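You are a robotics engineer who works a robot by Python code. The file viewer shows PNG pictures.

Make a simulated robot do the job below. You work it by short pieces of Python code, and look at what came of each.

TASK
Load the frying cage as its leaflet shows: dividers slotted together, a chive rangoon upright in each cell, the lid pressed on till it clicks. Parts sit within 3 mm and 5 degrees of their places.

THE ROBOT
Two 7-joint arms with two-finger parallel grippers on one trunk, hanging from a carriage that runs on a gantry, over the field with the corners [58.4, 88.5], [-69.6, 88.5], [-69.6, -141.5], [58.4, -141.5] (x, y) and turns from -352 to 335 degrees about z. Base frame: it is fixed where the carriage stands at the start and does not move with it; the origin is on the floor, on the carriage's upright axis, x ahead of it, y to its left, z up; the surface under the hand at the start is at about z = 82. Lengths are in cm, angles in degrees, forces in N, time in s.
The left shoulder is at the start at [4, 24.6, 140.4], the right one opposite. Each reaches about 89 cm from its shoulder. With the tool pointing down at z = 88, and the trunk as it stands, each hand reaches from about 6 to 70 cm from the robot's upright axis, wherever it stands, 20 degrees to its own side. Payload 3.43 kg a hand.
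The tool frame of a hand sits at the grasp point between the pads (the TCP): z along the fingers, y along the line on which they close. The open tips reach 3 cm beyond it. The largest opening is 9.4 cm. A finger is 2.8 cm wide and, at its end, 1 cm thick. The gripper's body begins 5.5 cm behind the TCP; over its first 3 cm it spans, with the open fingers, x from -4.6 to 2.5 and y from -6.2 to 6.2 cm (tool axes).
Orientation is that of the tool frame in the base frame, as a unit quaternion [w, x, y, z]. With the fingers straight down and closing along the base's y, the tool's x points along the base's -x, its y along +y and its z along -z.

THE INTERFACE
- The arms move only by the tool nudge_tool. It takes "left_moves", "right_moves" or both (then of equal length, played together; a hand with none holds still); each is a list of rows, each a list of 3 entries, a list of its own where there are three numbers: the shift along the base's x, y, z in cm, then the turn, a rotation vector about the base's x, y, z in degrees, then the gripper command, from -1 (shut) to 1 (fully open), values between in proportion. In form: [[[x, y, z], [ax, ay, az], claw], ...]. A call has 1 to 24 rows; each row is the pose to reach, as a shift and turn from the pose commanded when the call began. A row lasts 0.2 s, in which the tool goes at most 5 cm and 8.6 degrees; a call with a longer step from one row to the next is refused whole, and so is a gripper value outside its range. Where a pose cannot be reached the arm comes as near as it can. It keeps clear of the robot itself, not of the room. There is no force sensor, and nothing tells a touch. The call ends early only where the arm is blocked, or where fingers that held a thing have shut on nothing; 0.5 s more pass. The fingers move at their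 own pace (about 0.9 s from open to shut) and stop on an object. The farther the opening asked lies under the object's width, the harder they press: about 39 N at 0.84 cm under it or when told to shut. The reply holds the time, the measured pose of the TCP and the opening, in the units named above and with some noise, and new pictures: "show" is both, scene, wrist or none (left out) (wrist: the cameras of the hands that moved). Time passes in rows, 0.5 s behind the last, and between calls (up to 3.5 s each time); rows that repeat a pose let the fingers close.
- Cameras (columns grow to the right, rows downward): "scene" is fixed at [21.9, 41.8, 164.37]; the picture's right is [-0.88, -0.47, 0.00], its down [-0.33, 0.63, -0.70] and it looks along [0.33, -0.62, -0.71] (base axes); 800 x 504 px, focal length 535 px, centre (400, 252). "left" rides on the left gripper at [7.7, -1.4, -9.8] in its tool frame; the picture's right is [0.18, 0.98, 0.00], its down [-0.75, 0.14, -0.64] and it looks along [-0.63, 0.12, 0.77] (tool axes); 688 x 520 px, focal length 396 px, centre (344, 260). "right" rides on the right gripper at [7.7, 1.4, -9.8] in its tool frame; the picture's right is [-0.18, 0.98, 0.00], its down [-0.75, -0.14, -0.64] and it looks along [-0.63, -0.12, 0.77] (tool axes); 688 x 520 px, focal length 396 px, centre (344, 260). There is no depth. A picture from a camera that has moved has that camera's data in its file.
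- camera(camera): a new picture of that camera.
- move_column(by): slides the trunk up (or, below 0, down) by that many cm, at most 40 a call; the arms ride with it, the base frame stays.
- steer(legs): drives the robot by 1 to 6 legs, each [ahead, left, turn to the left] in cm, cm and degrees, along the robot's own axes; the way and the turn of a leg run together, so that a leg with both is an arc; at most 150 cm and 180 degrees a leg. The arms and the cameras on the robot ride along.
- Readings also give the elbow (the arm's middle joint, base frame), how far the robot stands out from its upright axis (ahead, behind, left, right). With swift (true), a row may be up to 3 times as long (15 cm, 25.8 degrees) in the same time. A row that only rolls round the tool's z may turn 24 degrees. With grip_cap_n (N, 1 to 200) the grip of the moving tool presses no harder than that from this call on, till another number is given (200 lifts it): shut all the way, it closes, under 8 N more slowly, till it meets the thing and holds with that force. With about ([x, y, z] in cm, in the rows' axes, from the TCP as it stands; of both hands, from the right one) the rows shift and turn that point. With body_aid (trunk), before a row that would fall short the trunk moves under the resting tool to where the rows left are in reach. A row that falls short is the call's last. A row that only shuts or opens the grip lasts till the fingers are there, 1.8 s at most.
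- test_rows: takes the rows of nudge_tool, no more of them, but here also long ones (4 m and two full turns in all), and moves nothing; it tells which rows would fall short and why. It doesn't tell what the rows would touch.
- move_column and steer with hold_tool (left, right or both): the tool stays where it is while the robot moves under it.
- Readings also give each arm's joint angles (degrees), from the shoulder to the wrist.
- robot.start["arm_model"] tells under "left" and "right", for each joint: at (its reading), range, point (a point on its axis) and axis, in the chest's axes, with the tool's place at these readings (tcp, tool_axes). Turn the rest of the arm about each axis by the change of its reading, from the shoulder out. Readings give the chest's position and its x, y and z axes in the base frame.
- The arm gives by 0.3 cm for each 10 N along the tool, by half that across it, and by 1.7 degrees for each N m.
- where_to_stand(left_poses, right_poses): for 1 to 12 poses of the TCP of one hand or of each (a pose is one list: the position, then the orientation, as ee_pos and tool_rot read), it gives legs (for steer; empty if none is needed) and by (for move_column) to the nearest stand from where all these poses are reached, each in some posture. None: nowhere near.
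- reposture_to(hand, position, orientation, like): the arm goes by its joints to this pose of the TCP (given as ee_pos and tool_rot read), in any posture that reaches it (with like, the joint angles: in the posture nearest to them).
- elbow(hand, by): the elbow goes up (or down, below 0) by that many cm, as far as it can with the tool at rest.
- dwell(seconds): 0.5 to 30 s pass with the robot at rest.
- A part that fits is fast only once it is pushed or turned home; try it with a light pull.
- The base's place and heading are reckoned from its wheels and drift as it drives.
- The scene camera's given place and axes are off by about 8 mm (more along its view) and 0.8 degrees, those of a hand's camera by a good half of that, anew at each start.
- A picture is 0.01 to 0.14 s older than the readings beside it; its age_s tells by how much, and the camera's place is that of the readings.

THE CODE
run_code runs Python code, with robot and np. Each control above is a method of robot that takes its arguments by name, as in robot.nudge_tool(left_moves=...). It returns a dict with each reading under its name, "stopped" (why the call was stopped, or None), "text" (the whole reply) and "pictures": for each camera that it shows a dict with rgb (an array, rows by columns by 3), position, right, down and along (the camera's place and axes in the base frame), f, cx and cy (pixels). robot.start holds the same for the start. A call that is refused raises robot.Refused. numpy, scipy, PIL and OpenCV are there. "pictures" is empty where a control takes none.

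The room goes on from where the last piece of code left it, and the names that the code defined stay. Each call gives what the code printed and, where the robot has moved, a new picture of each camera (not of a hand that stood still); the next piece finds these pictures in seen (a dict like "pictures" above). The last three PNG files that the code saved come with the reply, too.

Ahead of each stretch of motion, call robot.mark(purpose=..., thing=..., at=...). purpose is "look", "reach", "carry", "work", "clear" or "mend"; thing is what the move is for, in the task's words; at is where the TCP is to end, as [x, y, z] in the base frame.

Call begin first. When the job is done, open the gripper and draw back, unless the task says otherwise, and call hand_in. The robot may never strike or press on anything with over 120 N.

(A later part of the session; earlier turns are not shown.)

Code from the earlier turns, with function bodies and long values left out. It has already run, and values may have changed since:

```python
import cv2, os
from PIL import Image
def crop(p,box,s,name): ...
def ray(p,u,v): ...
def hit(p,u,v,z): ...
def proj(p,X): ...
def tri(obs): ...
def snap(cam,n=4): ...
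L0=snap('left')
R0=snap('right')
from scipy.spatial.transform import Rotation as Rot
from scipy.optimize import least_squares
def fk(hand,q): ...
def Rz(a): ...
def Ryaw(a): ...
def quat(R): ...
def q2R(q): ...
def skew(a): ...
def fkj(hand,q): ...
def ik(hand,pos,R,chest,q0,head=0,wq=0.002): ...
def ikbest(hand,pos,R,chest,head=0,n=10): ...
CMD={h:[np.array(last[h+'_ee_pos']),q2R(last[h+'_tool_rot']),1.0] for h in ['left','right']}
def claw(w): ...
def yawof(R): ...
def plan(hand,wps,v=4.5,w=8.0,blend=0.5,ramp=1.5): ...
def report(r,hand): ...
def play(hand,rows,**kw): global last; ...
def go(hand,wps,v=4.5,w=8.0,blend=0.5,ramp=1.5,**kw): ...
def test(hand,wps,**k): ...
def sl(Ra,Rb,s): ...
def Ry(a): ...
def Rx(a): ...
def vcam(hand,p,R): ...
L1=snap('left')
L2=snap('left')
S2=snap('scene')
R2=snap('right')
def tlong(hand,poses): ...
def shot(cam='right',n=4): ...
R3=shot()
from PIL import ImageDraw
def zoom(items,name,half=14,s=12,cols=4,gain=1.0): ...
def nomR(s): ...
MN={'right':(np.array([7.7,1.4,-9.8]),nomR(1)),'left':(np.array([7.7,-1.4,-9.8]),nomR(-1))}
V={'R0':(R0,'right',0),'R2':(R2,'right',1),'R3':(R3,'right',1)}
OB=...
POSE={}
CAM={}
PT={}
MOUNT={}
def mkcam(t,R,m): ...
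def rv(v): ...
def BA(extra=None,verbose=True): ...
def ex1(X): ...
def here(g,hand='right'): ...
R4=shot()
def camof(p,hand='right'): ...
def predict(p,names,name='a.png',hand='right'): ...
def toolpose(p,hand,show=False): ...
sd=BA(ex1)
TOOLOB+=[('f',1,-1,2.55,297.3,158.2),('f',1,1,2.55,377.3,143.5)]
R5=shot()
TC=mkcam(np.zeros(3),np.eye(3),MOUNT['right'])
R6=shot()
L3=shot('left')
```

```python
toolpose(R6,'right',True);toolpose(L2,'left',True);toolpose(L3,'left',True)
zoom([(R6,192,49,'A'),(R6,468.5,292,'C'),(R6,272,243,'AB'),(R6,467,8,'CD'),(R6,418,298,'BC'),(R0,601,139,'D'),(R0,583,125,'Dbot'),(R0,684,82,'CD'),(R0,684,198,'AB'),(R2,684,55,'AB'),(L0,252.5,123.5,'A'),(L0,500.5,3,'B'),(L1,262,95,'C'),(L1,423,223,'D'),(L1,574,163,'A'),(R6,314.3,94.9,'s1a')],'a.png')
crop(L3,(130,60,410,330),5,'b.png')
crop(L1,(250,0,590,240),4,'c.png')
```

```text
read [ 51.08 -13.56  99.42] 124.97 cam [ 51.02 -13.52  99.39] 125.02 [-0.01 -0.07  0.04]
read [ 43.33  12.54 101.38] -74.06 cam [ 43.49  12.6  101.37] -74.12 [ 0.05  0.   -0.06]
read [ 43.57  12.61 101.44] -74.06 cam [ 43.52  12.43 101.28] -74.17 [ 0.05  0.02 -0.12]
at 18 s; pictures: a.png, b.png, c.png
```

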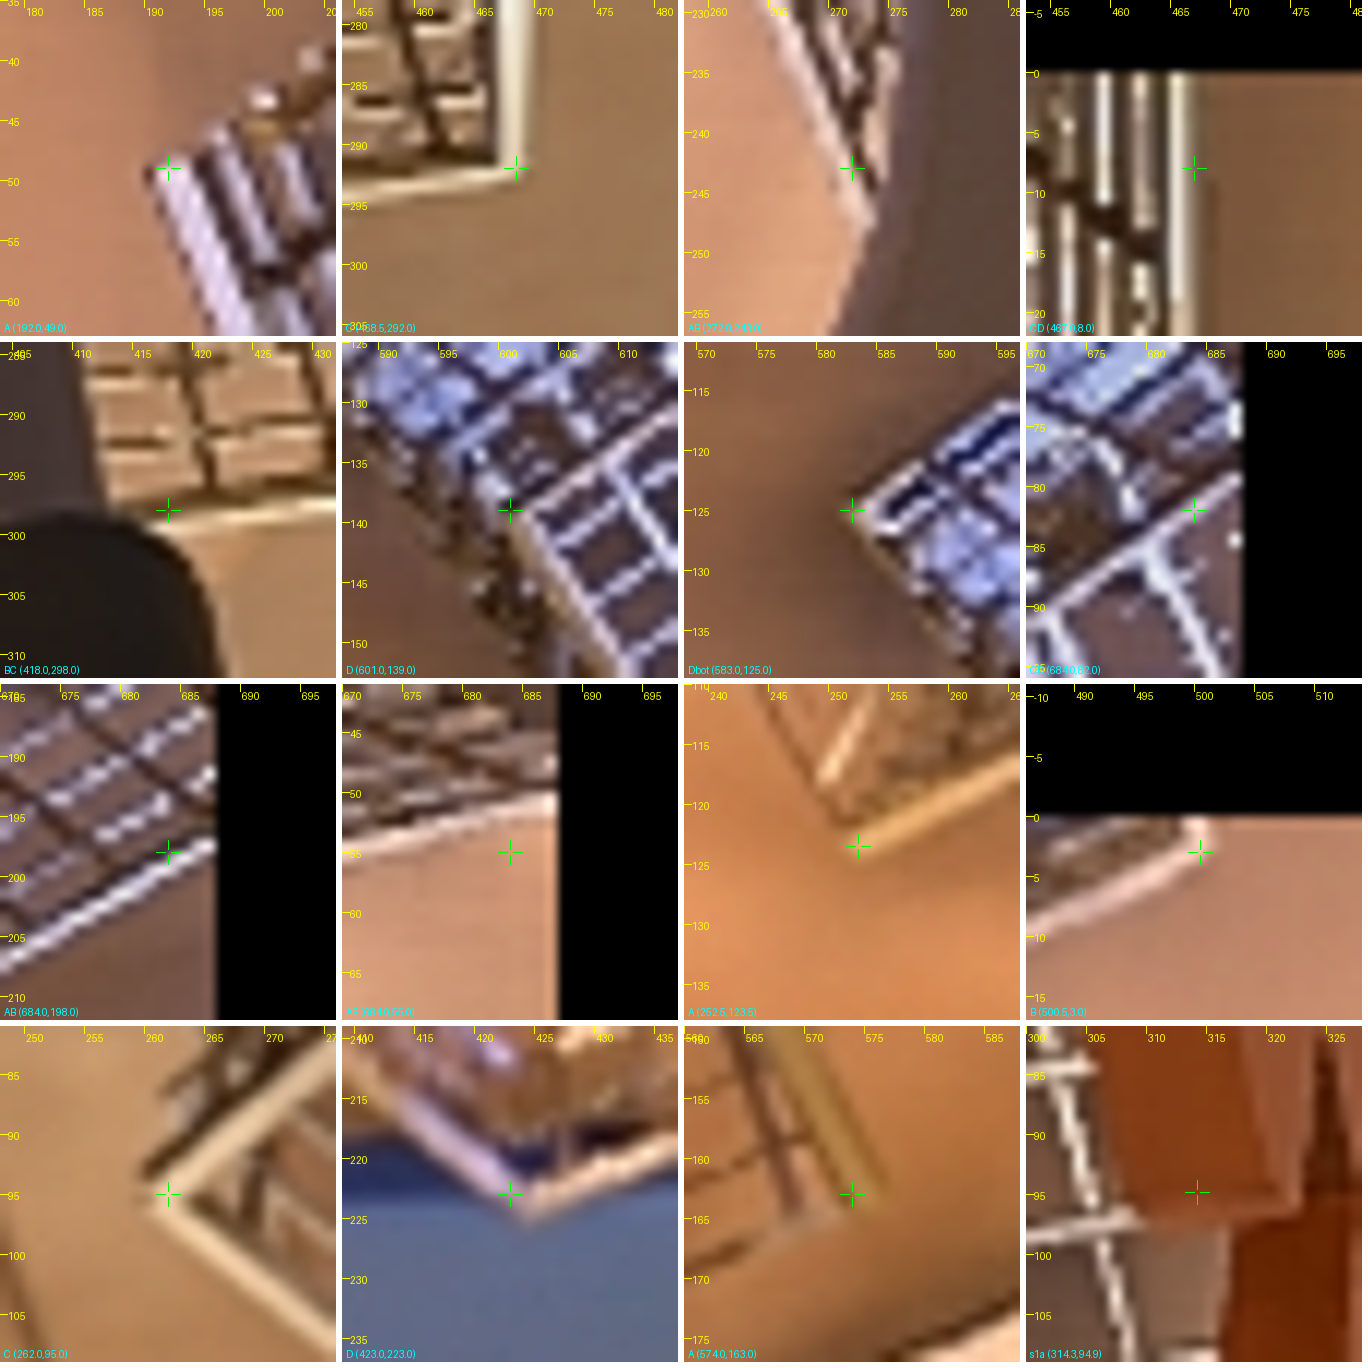

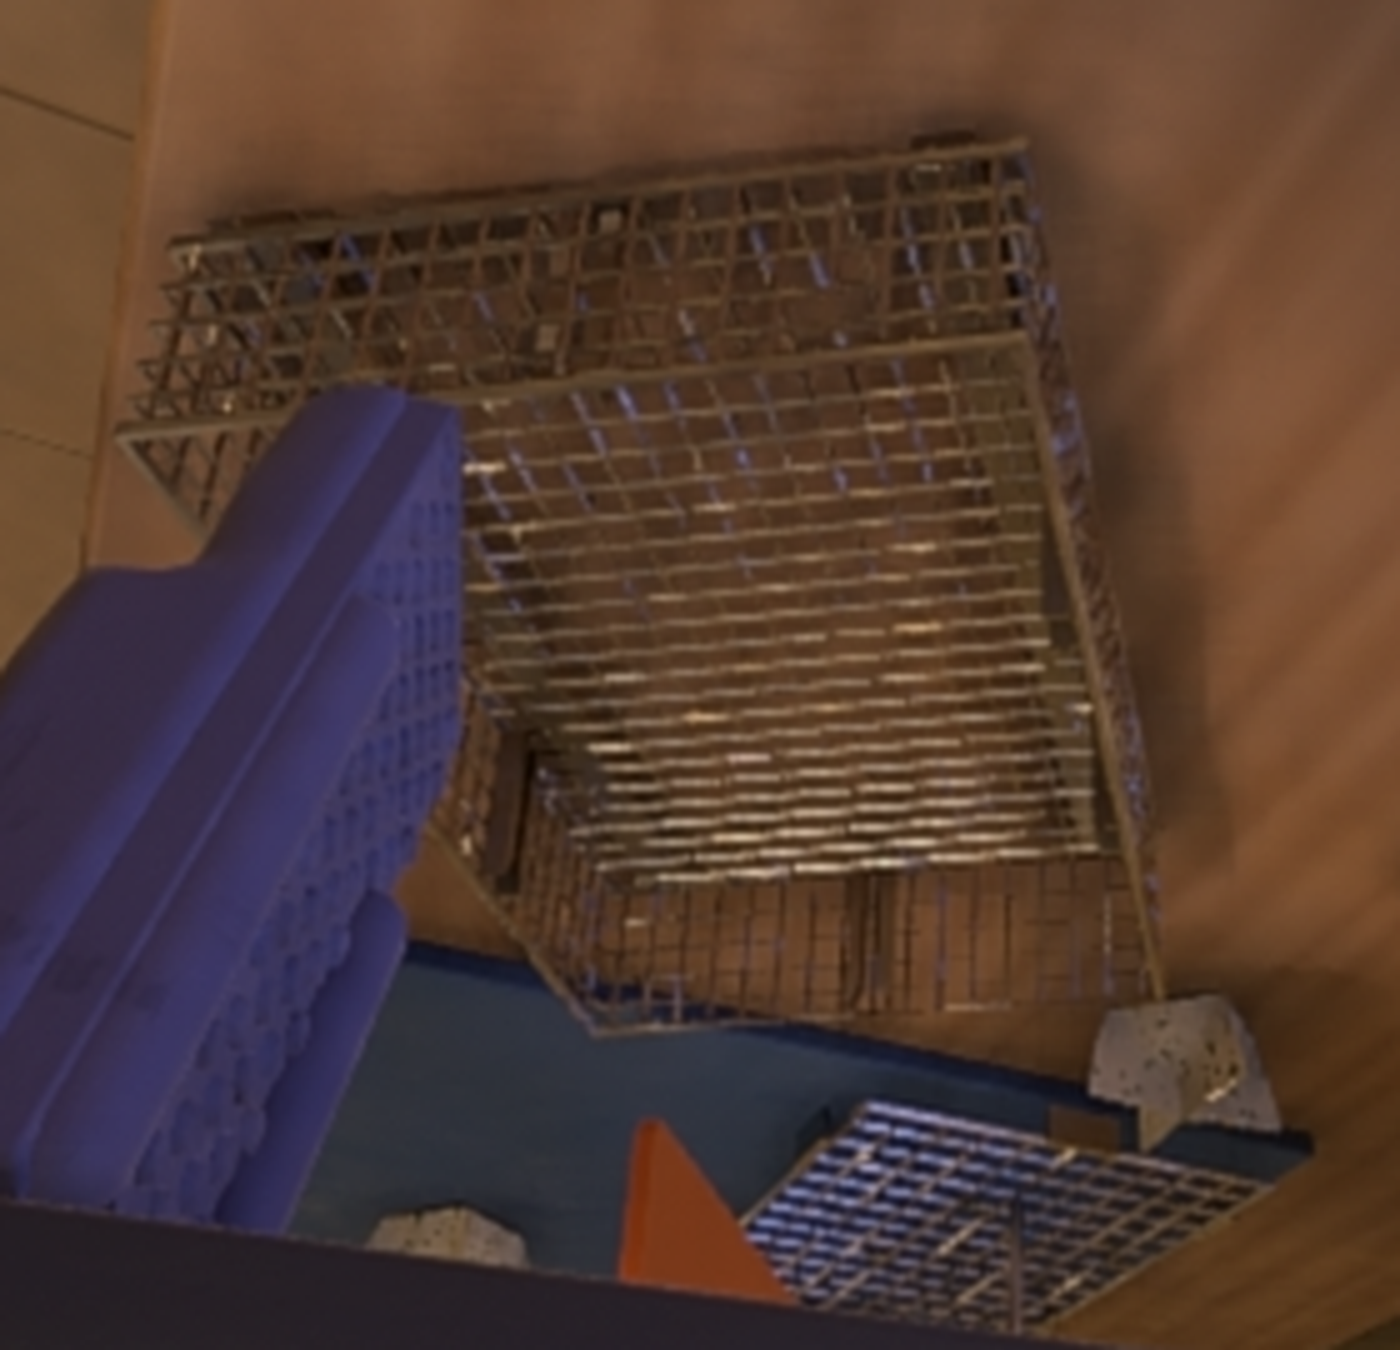

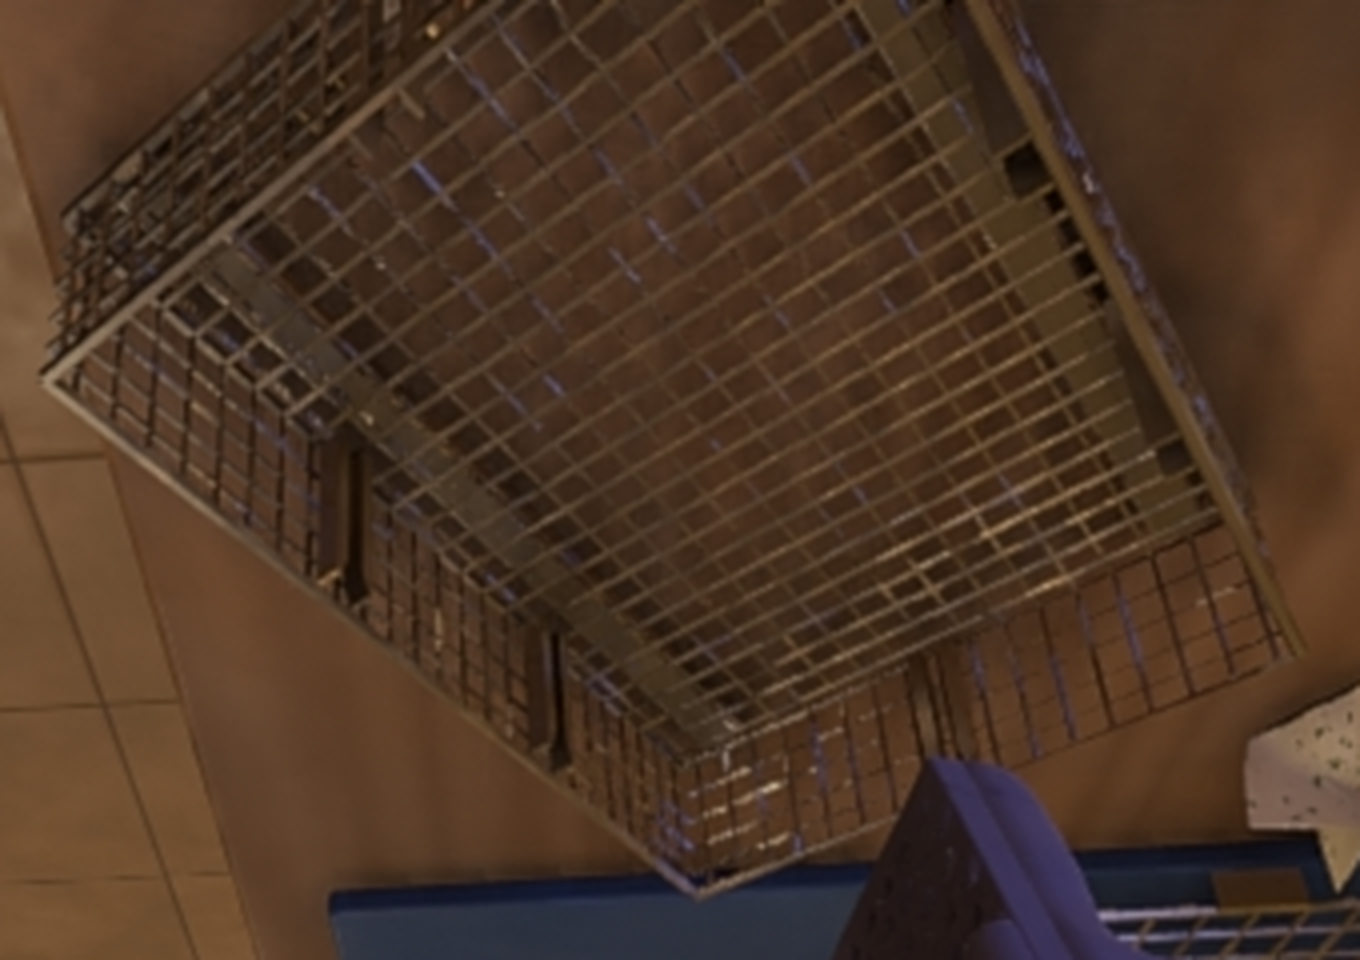

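```python
TOOLOBL=[('f',1,-1,9.4,221.7,141),('f',1,1,9.4,481.5,190),('s',0,-1,0,128,342.5),('s',1,-1,0,248.3,357.3),('s',1,1,0,509.7,388.5),('s',0,1,0,605.8,399.5)]
def BA(extra=None,verbose=True):
    vs=list(V);base={k:toolpose(V[k][0],V[k][1]) for k in vs}
    cnt={}
    for k in vs:
        for n in OB[k]: cnt.setdefault(n,[]).append(k)
    names=[n for n in cnt if len(cnt[n])>1]
    X0=[tri([(camof(V[k][0],V[k][1]),*OB[k][n]) for k in cnt[n]])[0] for n in names]
    x0=np.r_[np.zeros(15),[1.4,3,2.5,-6.5,3.8,2.1],np.zeros(6*len(vs)),np.ravel(X0)]
    def unpack(x):
        m={h:(MN[h][0]+x[6*i:6*i+3],rv(x[6*i+3:6*i+6])@MN[h][1]) for i,h in enumerate(['right','left'])}
        cams={};poses={};Ro=Rz(x[14])
        for i,k in enumerate(vs):
            d=x[21+6*i:27+6*i];t=base[k][0]+d[:3];R=rv(d[3:])@base[k][1]
            if V[k][2]==0: t=Ro@t+[x[12],x[13],0];R=Ro@R
            cams[k]=mkcam(t,R,m[V[k][1]]);poses[k]=(t,R)
        return m,cams,poses,dict(zip(names,x[21+6*len(vs):].reshape(-1,3)))
    def f(x,show=False):
        m,cams,poses,X=unpack(x);res=[x[:15]/([.4]*3+[.45]*3+[.4]*3+[.45]*3+[.4,.4,.4]),(x[15:21]-x0[15:21])/[.15,.04,.1,2,2,2]]
        for i,k in enumerate(vs):
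            res.append(x[21+6*i:27+6*i]/([.05]*3+[.07]*3))
            ns=[n for n in OB[k] if n in X]
            if not ns: continue
            e=proj(cams[k],[X[n] for n in ns])-[OB[k][n] for n in ns];res.append(e.ravel()/.45)
            if show: print(k,'rms %.2f'%np.sqrt((e**2).mean()),x[21+6*i:27+6*i],[(n,a.round(1)) for n,a in zip(ns,e) if np.abs(a).max()>1.1])
        for h,TO in (('right',TOOLOB),('left',TOOLOBL)):
            c=mkcam(np.zeros(3),np.eye(3),m[h])
            for kind,a,s,w,uu,vv in TO:
                Xp=[a*x[15],s*w/2,x[16]] if kind=='f' else [x[17],s*x[19+a],x[18]]
                e=proj(c,Xp)-[uu,vv];res.append(e/1.2)
                if show and np.abs(e).max()>1.5: print(h,kind,a,s,e)
        if extra:
            e=np.array(extra(X,cams,poses));res.append(e)
            if show: print('extra max',np.abs(e).max().round(1),np.argmax(np.abs(e)),len(e))
        return np.concatenate(res)
    r=least_squares(f,x0,loss='soft_l1',f_scale=2,max_nfev=40);f(r.x,verbose)
    m,cams,poses,X=unpack(r.x)
    for k in cams: cams[k]['rgb']=V[k][0]['rgb']
    MOUNT.update(m);CAM.update(cams);POSE.update(poses);PT.update(X)
    sd=np.sqrt(np.diag(np.linalg.pinv(r.jac.T@r.jac)))
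    print('mountR',r.x[:6],'+-',sd[:6],'\nmountL',r.x[6:12],'odo',r.x[12:15],'tool',r.x[15:21])
    return dict(zip(names,sd[21+6*len(vs):].reshape(-1,3)))
V.update(R6=(R6,'right',1),L0=(L0,'left',0),L1=(L1,'left',0),L3=(L3,'left',1))
OB['R6']=dict(cageA=(191.8,49.2),cageC=(468.2,292.2));OB['R0']['cageD']=(601.8,139.3)
OB['L0']=dict(cageA=(252.3,123.6),cageB=(500.7,2.9));OB['L1']=dict(cageC=(261.2,95),cageD=(424.4,223.3),cageA=(574.7,163.8))
OB['L3']=dict(cageC=(153.8,146.8),cageB=(334.8,127.6),cageD=(249.7,266.2))
LINES=[('R6','A','B',271.4,244),('R6','C','D',466.2,8),('R6','B','C',418,298.6),('R0','C','D',684,81.9),('R0','A','B',684,199.4),('R2','A','B',684,51.7)]
def lined(c,P1,P2,u,v):
    a,b=proj(c,[P1,P2]);d=(b-a)/np.linalg.norm(b-a);return d[0]*(v-a[1])-d[1]*(u-a[0])
def ex2(X,cams,poses):
    A,B,C_,D=[X['cage'+n] for n in 'ABCD'];z=np.array([A[2],B[2],C_[2],D[2]])
    e=[*ex1(X),*((z-z.mean())/.01),*((A+C_-B-D)[:2]/.01),(B-A)@(D-A)/20/.01]
    e+=[lined(cams[k],X['cage'+a],X['cage'+b],uu,vv)/.45 for k,a,b,uu,vv in LINES]
    return e
sd=BA(ex2)
def cagepose():
    A,B,C_,D=[PT['cage'+n] for n in 'ABCD'];c=(A+B+C_+D)/4;d=B-A+C_-D
    y=np.degrees(np.arctan2(d[1],d[0]));print('cage',c,y,np.linalg.norm(B-A),np.linalg.norm(D-A));return c,y
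CC,CY=cagepose();print([sd['cage'+n] for n in 'ABCD'])
TC=mkcam(np.zeros(3),np.eye(3),MOUNT['right'])
for n in ['Ln_top','s1a','Lf_top','Lf_bot']: print(n,PT[n],POSE['R4'][1].T@(PT[n]-POSE['R4'][0]))
t,R=POSE['R6'];print(t,proj(CAM['L3'],t+R@[-9.77,0,4.05]),'seen (260,284.3)')
print('floor corners',tri([(CAM['R0'],583.3,125),(CAM['L1'],421,190)]),[hit(CAM['L3'],335,89.3,z) for z in (82.3,82.6)],PT['cageB'])
```

```text
R0 rms 0.23 [-0.02  0.01  0.01  0.01  0.02  0.  ] []
R2 rms 0.19 [-0.    0.02  0.02  0.02 -0.    0.01] []
R3 rms 0.29 [-0.01  0.01  0.07  0.04 -0.02  0.03] [('r6b', array([-0.2,  1.4]))]
R4 rms 0.14 [ 0.01  0.03 -0.06 -0.02  0.02 -0.02] []
R6 rms 0.31 [ 0.04 -0.07 -0.06 -0.04 -0.03 -0.04] []
L0 rms 0.17 [-0.03 -0.05 -0.03 -0.04  0.02  0.01] []
L1 rms 0.46 [ 0.06  0.05  0.06 -0.03 -0.04  0.05] []
L3 rms 0.23 [-0.03 -0.   -0.01 -0.01  0.   -0.04] []
right f 1 -1 [ 2.28 -0.27]
right f 1 1 [-2.26  0.89]
extra max 0.5 22 26
mountR [-0.77 -0.14  0.42 -0.1  -0.1   0.04] +- [0.04 0.02 0.06 0.07 0.09 0.07] 
mountL [-0.07 -0.26 -0.2   0.24  0.24 -0.48] odo [-0.07 -0.05  0.07] tool [ 1.38  2.99  2.46 -6.32  3.88  2.13]
cage [47.61 -8.33 86.55] 125.84036541126092 20.323733679419345 13.581964818358463
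[array([0.05, 0.05, 0.07]), array([0.05, 0.05, 0.07]), array([0.05, 0.06, 0.07]), array([0.05, 0.05, 0.07])]
Ln_top [ 69.62 -68.46  86.42] [10.2  -0.12  0.56]
s1a [ 69.54 -62.27  86.43] [ 4.   -0.1   0.56]
Lf_top [ 69.34 -48.49  86.43] [-9.77 -0.05  0.55]
Lf_bot [ 69.29 -48.56  82.97] [-9.71 -0.01  4.01]
[ 51.09 -13.61  99.34] [258.83 285.4 ] seen (260,284.3)
floor corners (array([ 48.14, -20.5 ,  82.44]), [array([ 0.1, -0.5]), array([0.4, 0.2])]) [array([47.29,  3.59, 82.3 ]), array([47.18,  3.81, 82.6 ])] [47.16  3.88 86.55]
at 18 s; pictures: none, as the robot has not moved
```

```python
def cagept(s,t,z):
    a=np.radians(CY);return np.array([CC[0]+s*np.cos(a)+t*np.sin(a),CC[1]+s*np.sin(a)-t*np.cos(a),z])
def incage(X):
    a=np.radians(CY);d=np.asarray(X)-CC;return np.array([d[0]*np.cos(a)+d[1]*np.sin(a),d[0]*np.sin(a)-d[1]*np.cos(a),X[2]])
tgt=cagept(0.19,0,91.2)
r=go('right',[(tgt+[0.03,0.1,0],Ryaw(CY),None,3.0)])
R7=shot();L4=shot('left');print(incage(toolpose(R7,'right',True)[0]))
crop(L4,(170,90,400,330),5,'a.png')
predict(R7,['cageA','cageB','cageC','cageD'],'b.png')
```

```text
t 19.4 stop None pos [47.75, -8.09, 91.06] cmd [47.53 -8.08 91.2 ] yaw 125.90 roterr [-0.05 -0.1   0.06] grip 0.19 
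  q [63.8, 39.7, -101.5, 108.6, -68.6, -27.8, 62.5] elbow [57.23, -33.41, 127.67] chest [9.18, -11.88, 140.5]
read [47.75 -8.09 91.06] 125.90 cam [47.81 -8.03 90.95] 125.95 [-0.    0.08  0.05]
[ 0.12  0.3  91.  ]
at 19 s; pictures: scene, right, a.png, b.png
```

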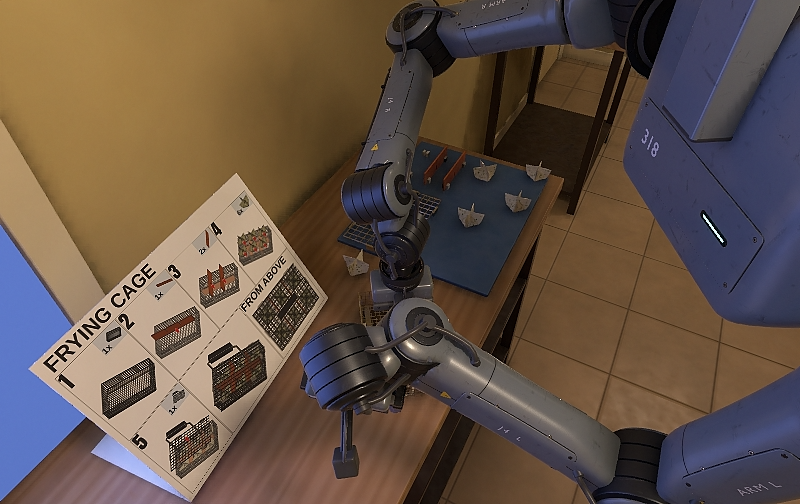

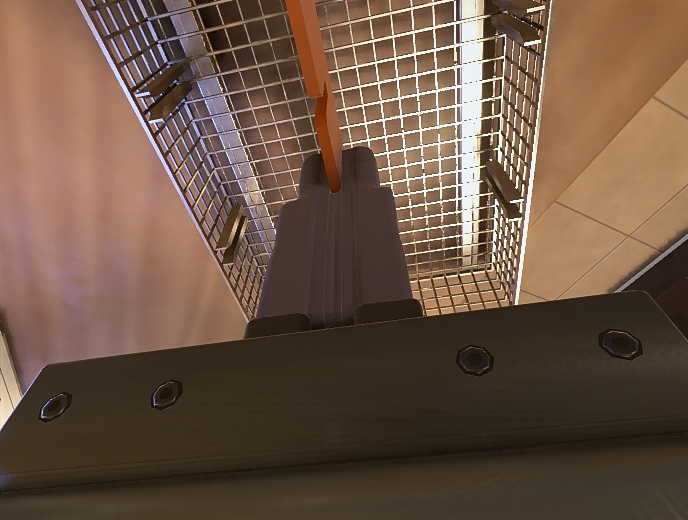

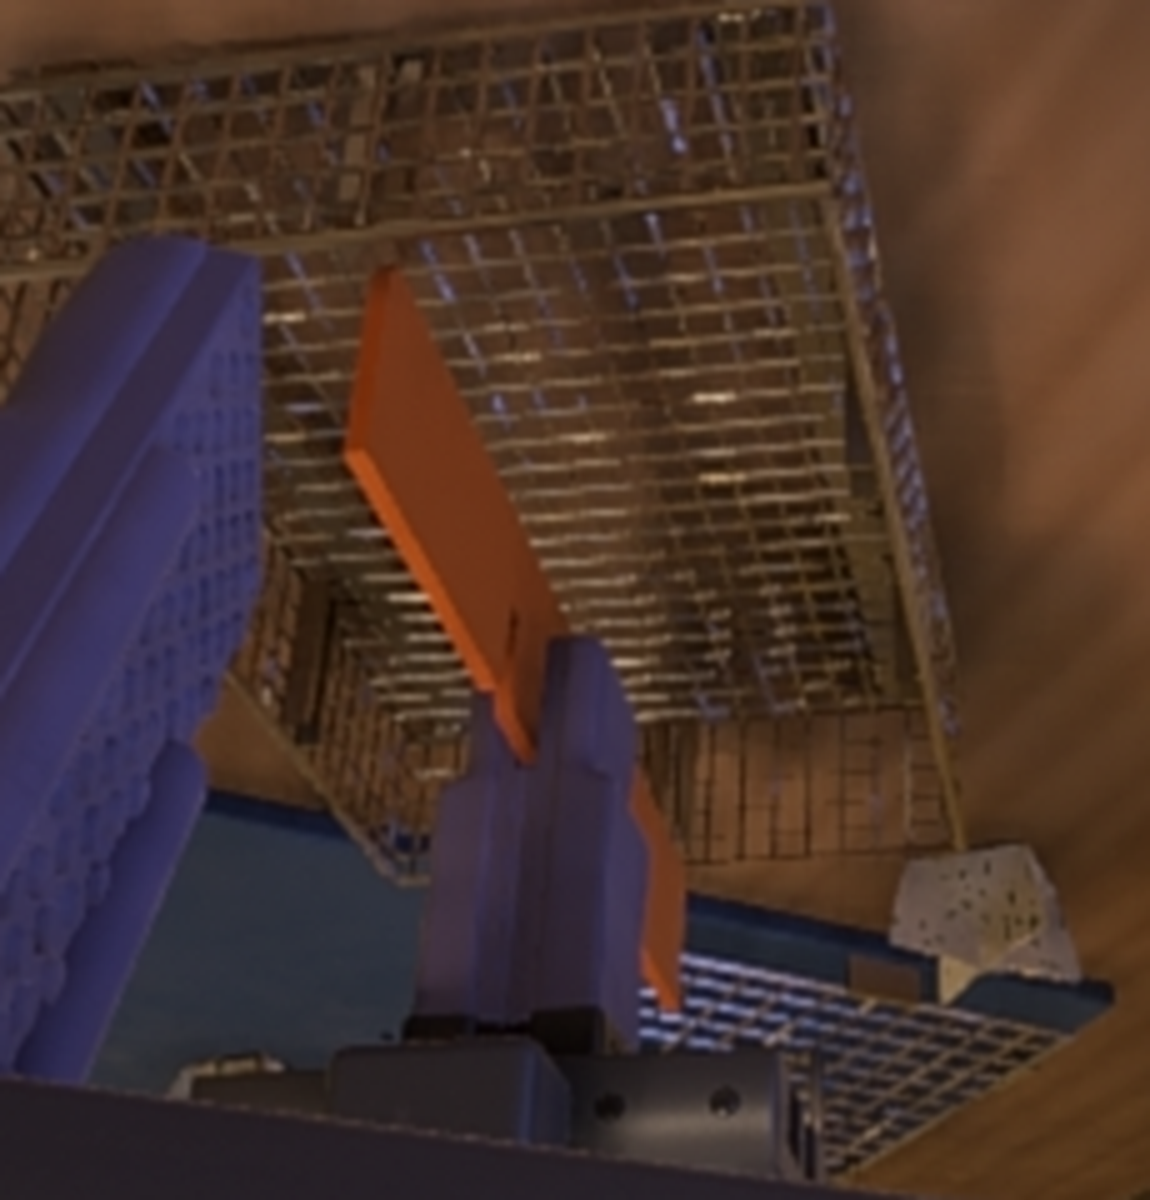

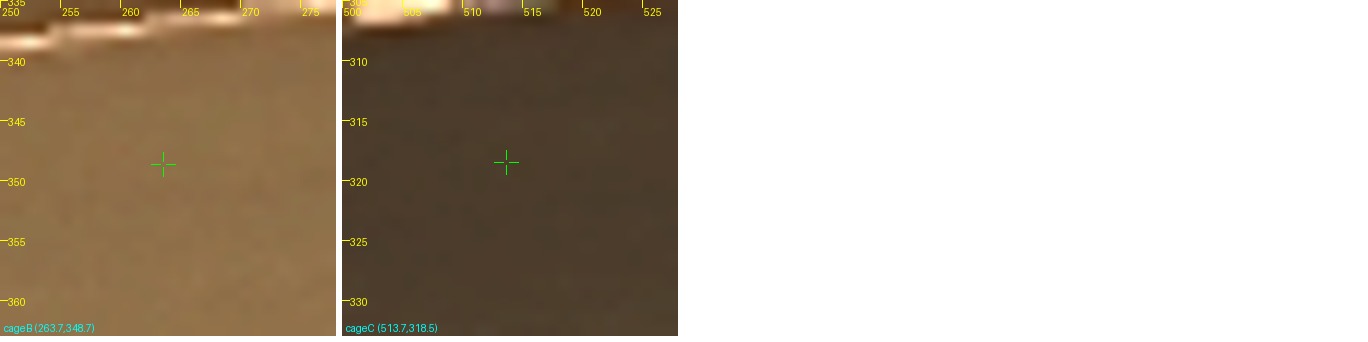

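```python
def ortho(c,z,name=None,sr=(-11.5,11.5),tr=(-8,8),k=50,f=None,lines=True,gain=1.0):
    f=f or cagept
    ss=np.arange(sr[0],sr[1],1/k)+.5/k;tt=np.arange(tr[0],tr[1],1/k)+.5/k
    o=f(0,0,z);es=f(1,0,z)-o;et=f(0,1,z)-o
    X=o+ss[None,:,None]*es+tt[:,None,None]*et
    uv=proj(c,X)-.5
    im=cv2.remap(c['rgb'],uv[...,0].astype(np.float32),uv[...,1].astype(np.float32),cv2.INTER_CUBIC)
    im=Image.fromarray(np.clip(im*gain,0,255).astype(np.uint8));d=ImageDraw.Draw(im)
    if lines:
        for s in (-10.16,-3.375,0,3.375,10.16): d.line([((s-sr[0])*k,0),((s-sr[0])*k,im.height)],fill=(0,255,0) if s else (0,255,255))
        for t in (-6.79,0,6.79): d.line([(0,(t-tr[0])*k),(im.width,(t-tr[0])*k)],fill=(0,255,0))
    if name: im.save(name)
    return im
c7=camof(R7)
ortho(c7,86.55,'a.png');ortho(c7,86.0,'b.png')
t,R=toolpose(R7,'right');cl=dict(CAM['L3']);cl['rgb']=L4['rgb']
its=[(L4,*proj(cl,t+R@X),n) for n,X in dict(bot=[-9.79,0,4.03],top=[-9.79,0,.57],top2=[10.17,0,.57]).items()]
zoom(its+[(L4,*proj(cl,PT['cage'+n]),n) for n in 'BCD']+[(L4,*proj(cl,cagept(10.16,0,86.55)),'mid')],'c.png')
```

```text
at 19 s; pictures: a.png, b.png, c.png
```

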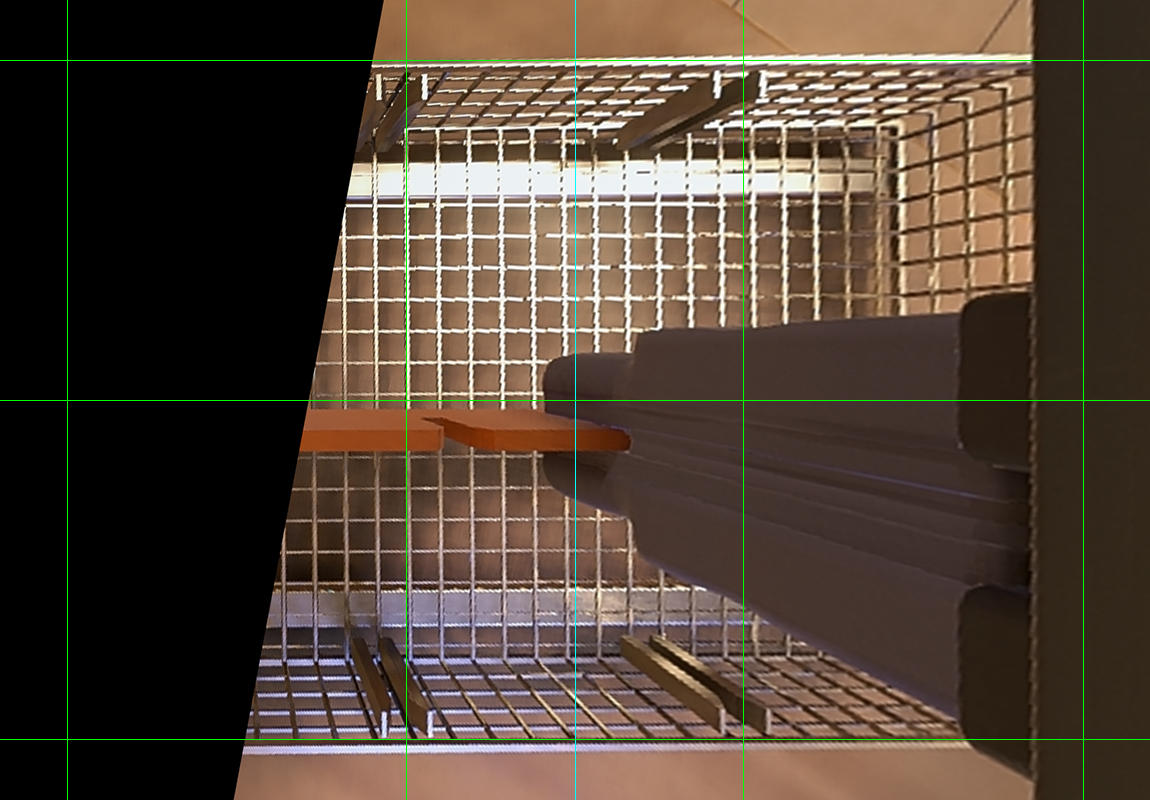

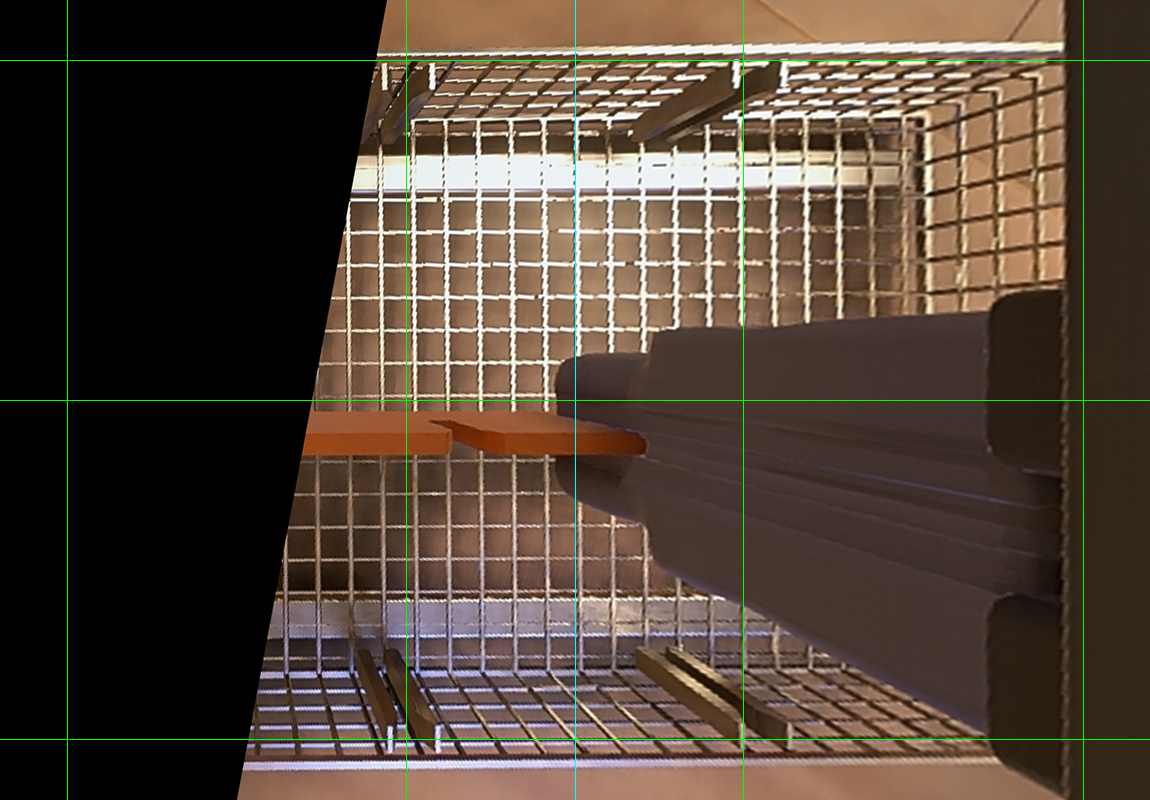

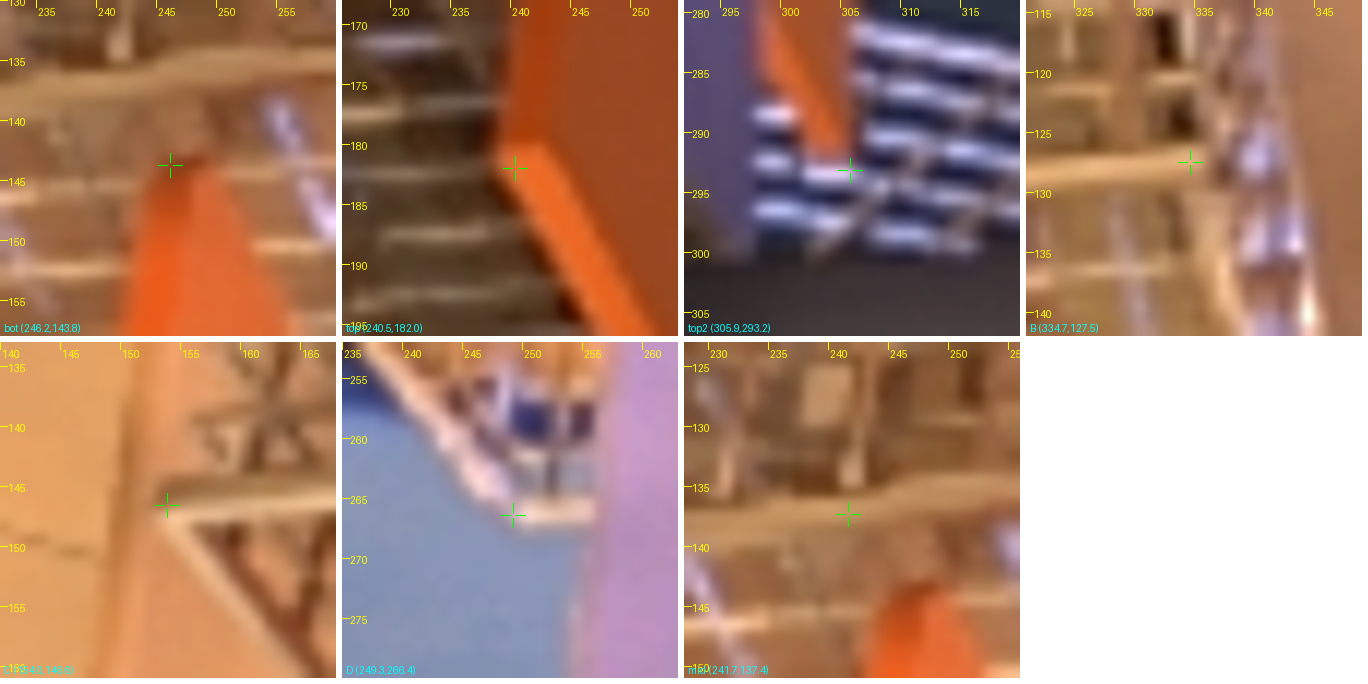

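```python
def dv(s,t,z): return cagept(s,t,z)-cagept(0,0,0)
def rel(s,t,z,yaw=0,g=None,v=None):
    w=(CMD['right'][0]+dv(s,t,z),Rz(yaw)@CMD['right'][1],g)
    return w+(v,) if v else w
r=play('right',[[dv(0,-.2,0).tolist(),[0,0,.65],-1],[dv(0,-.2,-.15).tolist(),[0,0,.65],-1],[dv(0,-.2,-.5).tolist(),[0,0,.65],-1],[dv(0,-.2,-.9).tolist(),[0,0,.65],-1]])
R8=shot();L5=shot('left');print(incage(toolpose(R8,'right',True)[0]))
crop(L5,(170,90,400,330),5,'a.png')
ortho(camof(R8),86.55,'b.png')
t,R=toolpose(R8,'right')
its=[(L5,*proj(cl,t+R@X),n) for n,X in dict(bot=[-9.79,0,4.03],top=[-9.79,0,.57],top2=[10.17,0,.57]).items()]
zoom(its+[(R8,314.3,94.9,'s1a')],'c.png')
```

```text
t 20.6 stop None pos [47.6, -8.11, 90.04] cmd [47.36 -8.2  90.3 ] yaw 126.36 roterr [-0.15 -0.05 -0.13] grip 0.19 
  q [62.9, 39.4, -101.9, 107.7, -67.5, -28.5, 61.3] elbow [56.97, -33.13, 126.78] chest [9.17, -11.89, 140.5]
read [47.6  -8.11 90.04] 126.36 cam [47.48 -8.16 90.11] 126.31 [ 0.03  0.06 -0.05]
[ 0.2   0.06 90.07]
at 21 s; pictures: scene, right, a.png, b.png, c.png
```

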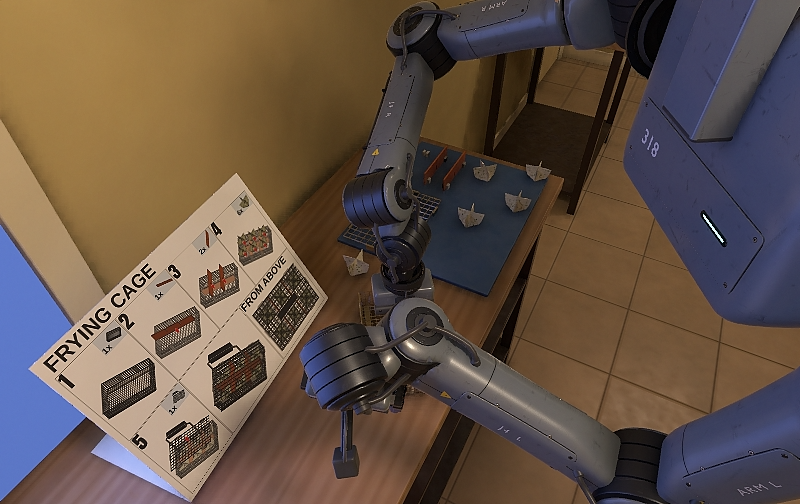

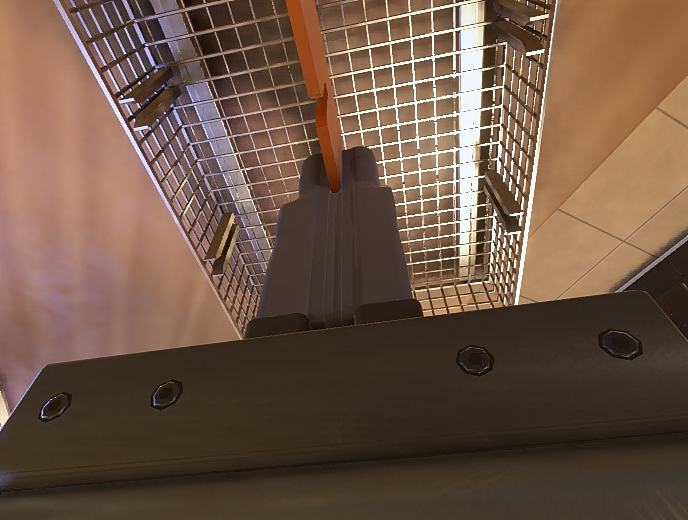

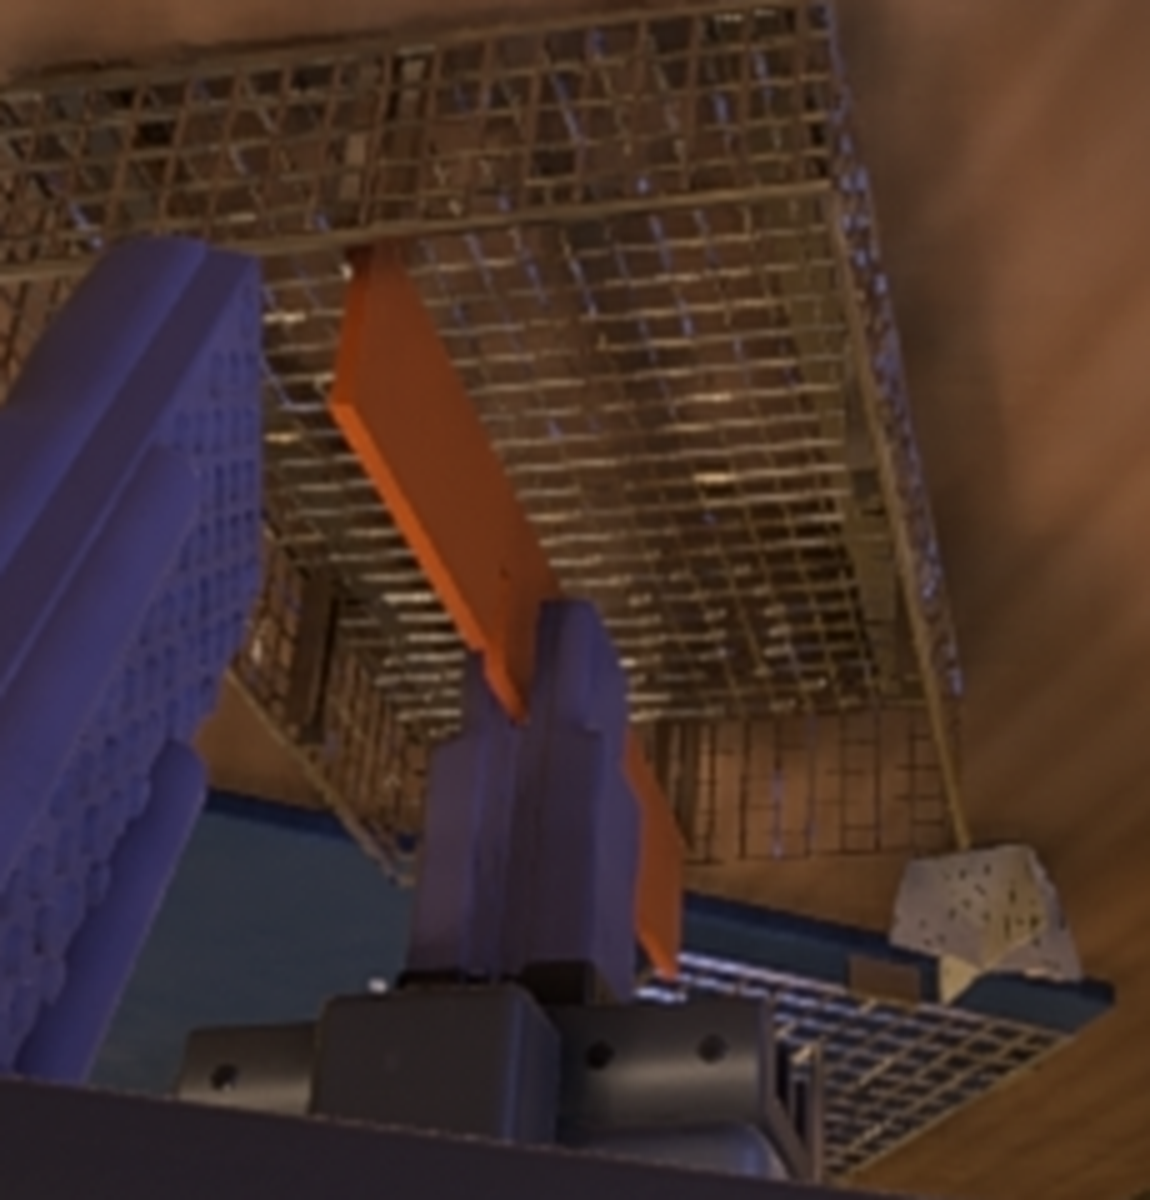

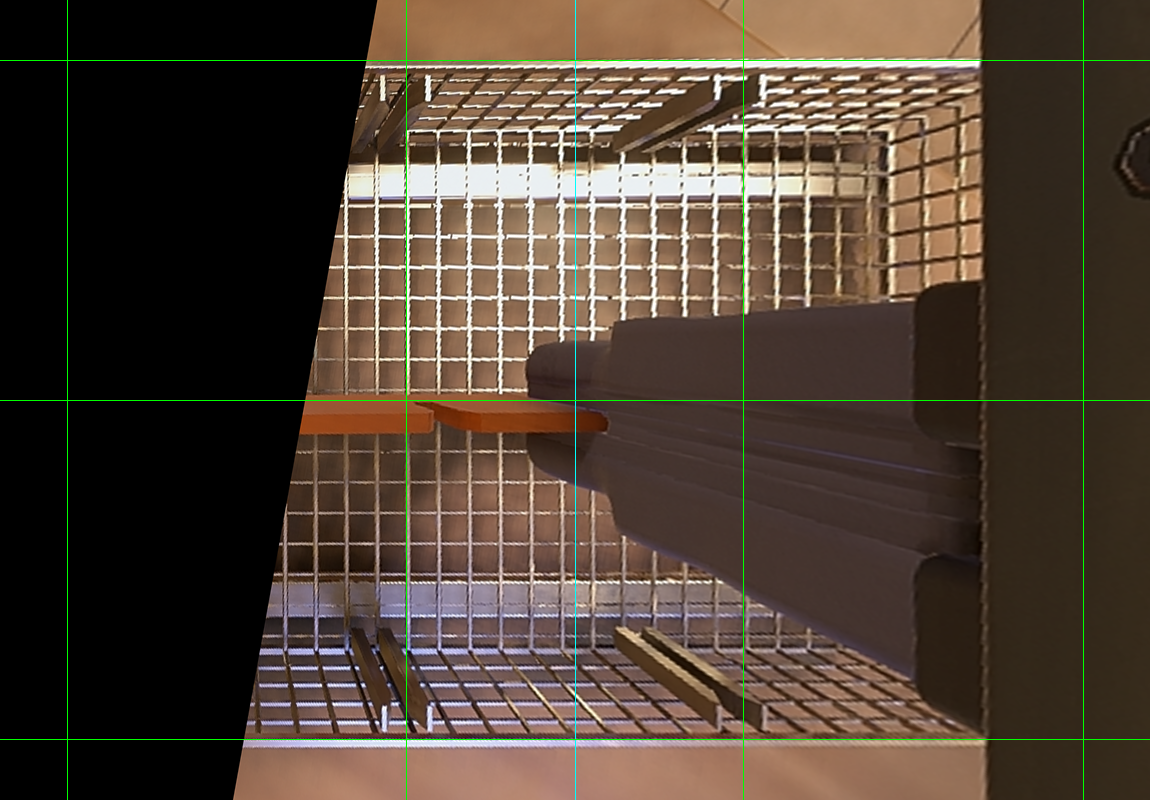

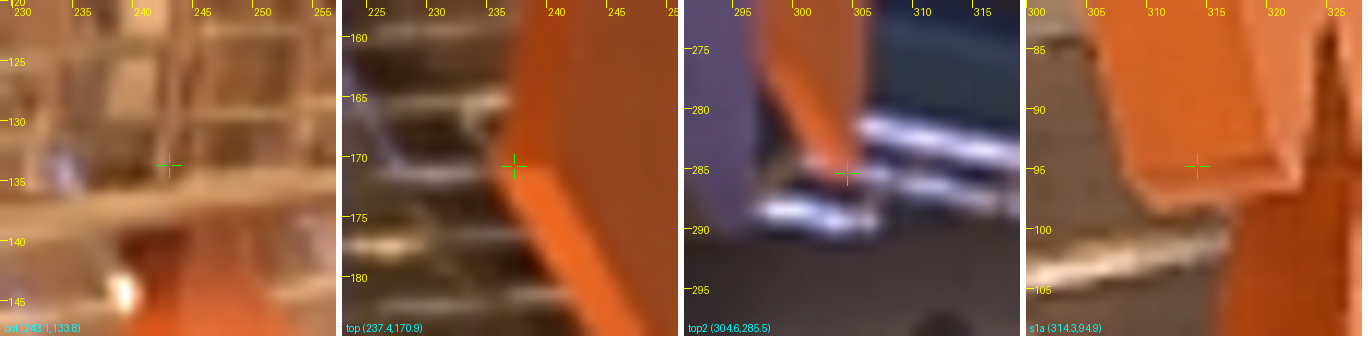

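```python
robot.mark(purpose='work',thing='long divider',at=cagept(.19,0,86.6).tolist())
r=go('right',[rel(0,0,-3.7,v=0.8)])
R9=shot();L6=shot('left');print(incage(toolpose(R9,'right',True)[0]))
crop(L6,(170,70,400,310),5,'a.png')
ortho(camof(R9),86.55,'b.png')
t,R=toolpose(R9,'right')
its=[(L6,*proj(cl,t+R@X),n) for n,X in dict(bot=[-9.79,0,4.03],top=[-9.79,0,.57],top2=[10.17,0,.57]).items()]
zoom(its+[(R9,314.3,94.9,'s1a')]+[(L6,*proj(cl,PT['cage'+n]),n) for n in 'BCD'],'c.png')
```

```text
t 22.1 stop None pos [47.42, -7.97, 86.95] cmd [47.36 -8.2  86.6 ] yaw 126.41 roterr [-0.15  0.21 -0.08] grip 0.19 
  q [59.9, 38.1, -102.8, 102.9, -63.2, -29.6, 56.8] elbow [56.62, -32.87, 125.7] chest [9.2, -11.9, 140.55]
read [47.42 -7.97 86.95] 126.41 cam [47.45 -8.09 87.11] 126.48 [ 0.07 -0.07  0.07]
[ 0.35  0.04 87.03]
at 22 s; pictures: scene, right, a.png, b.png, c.png
```

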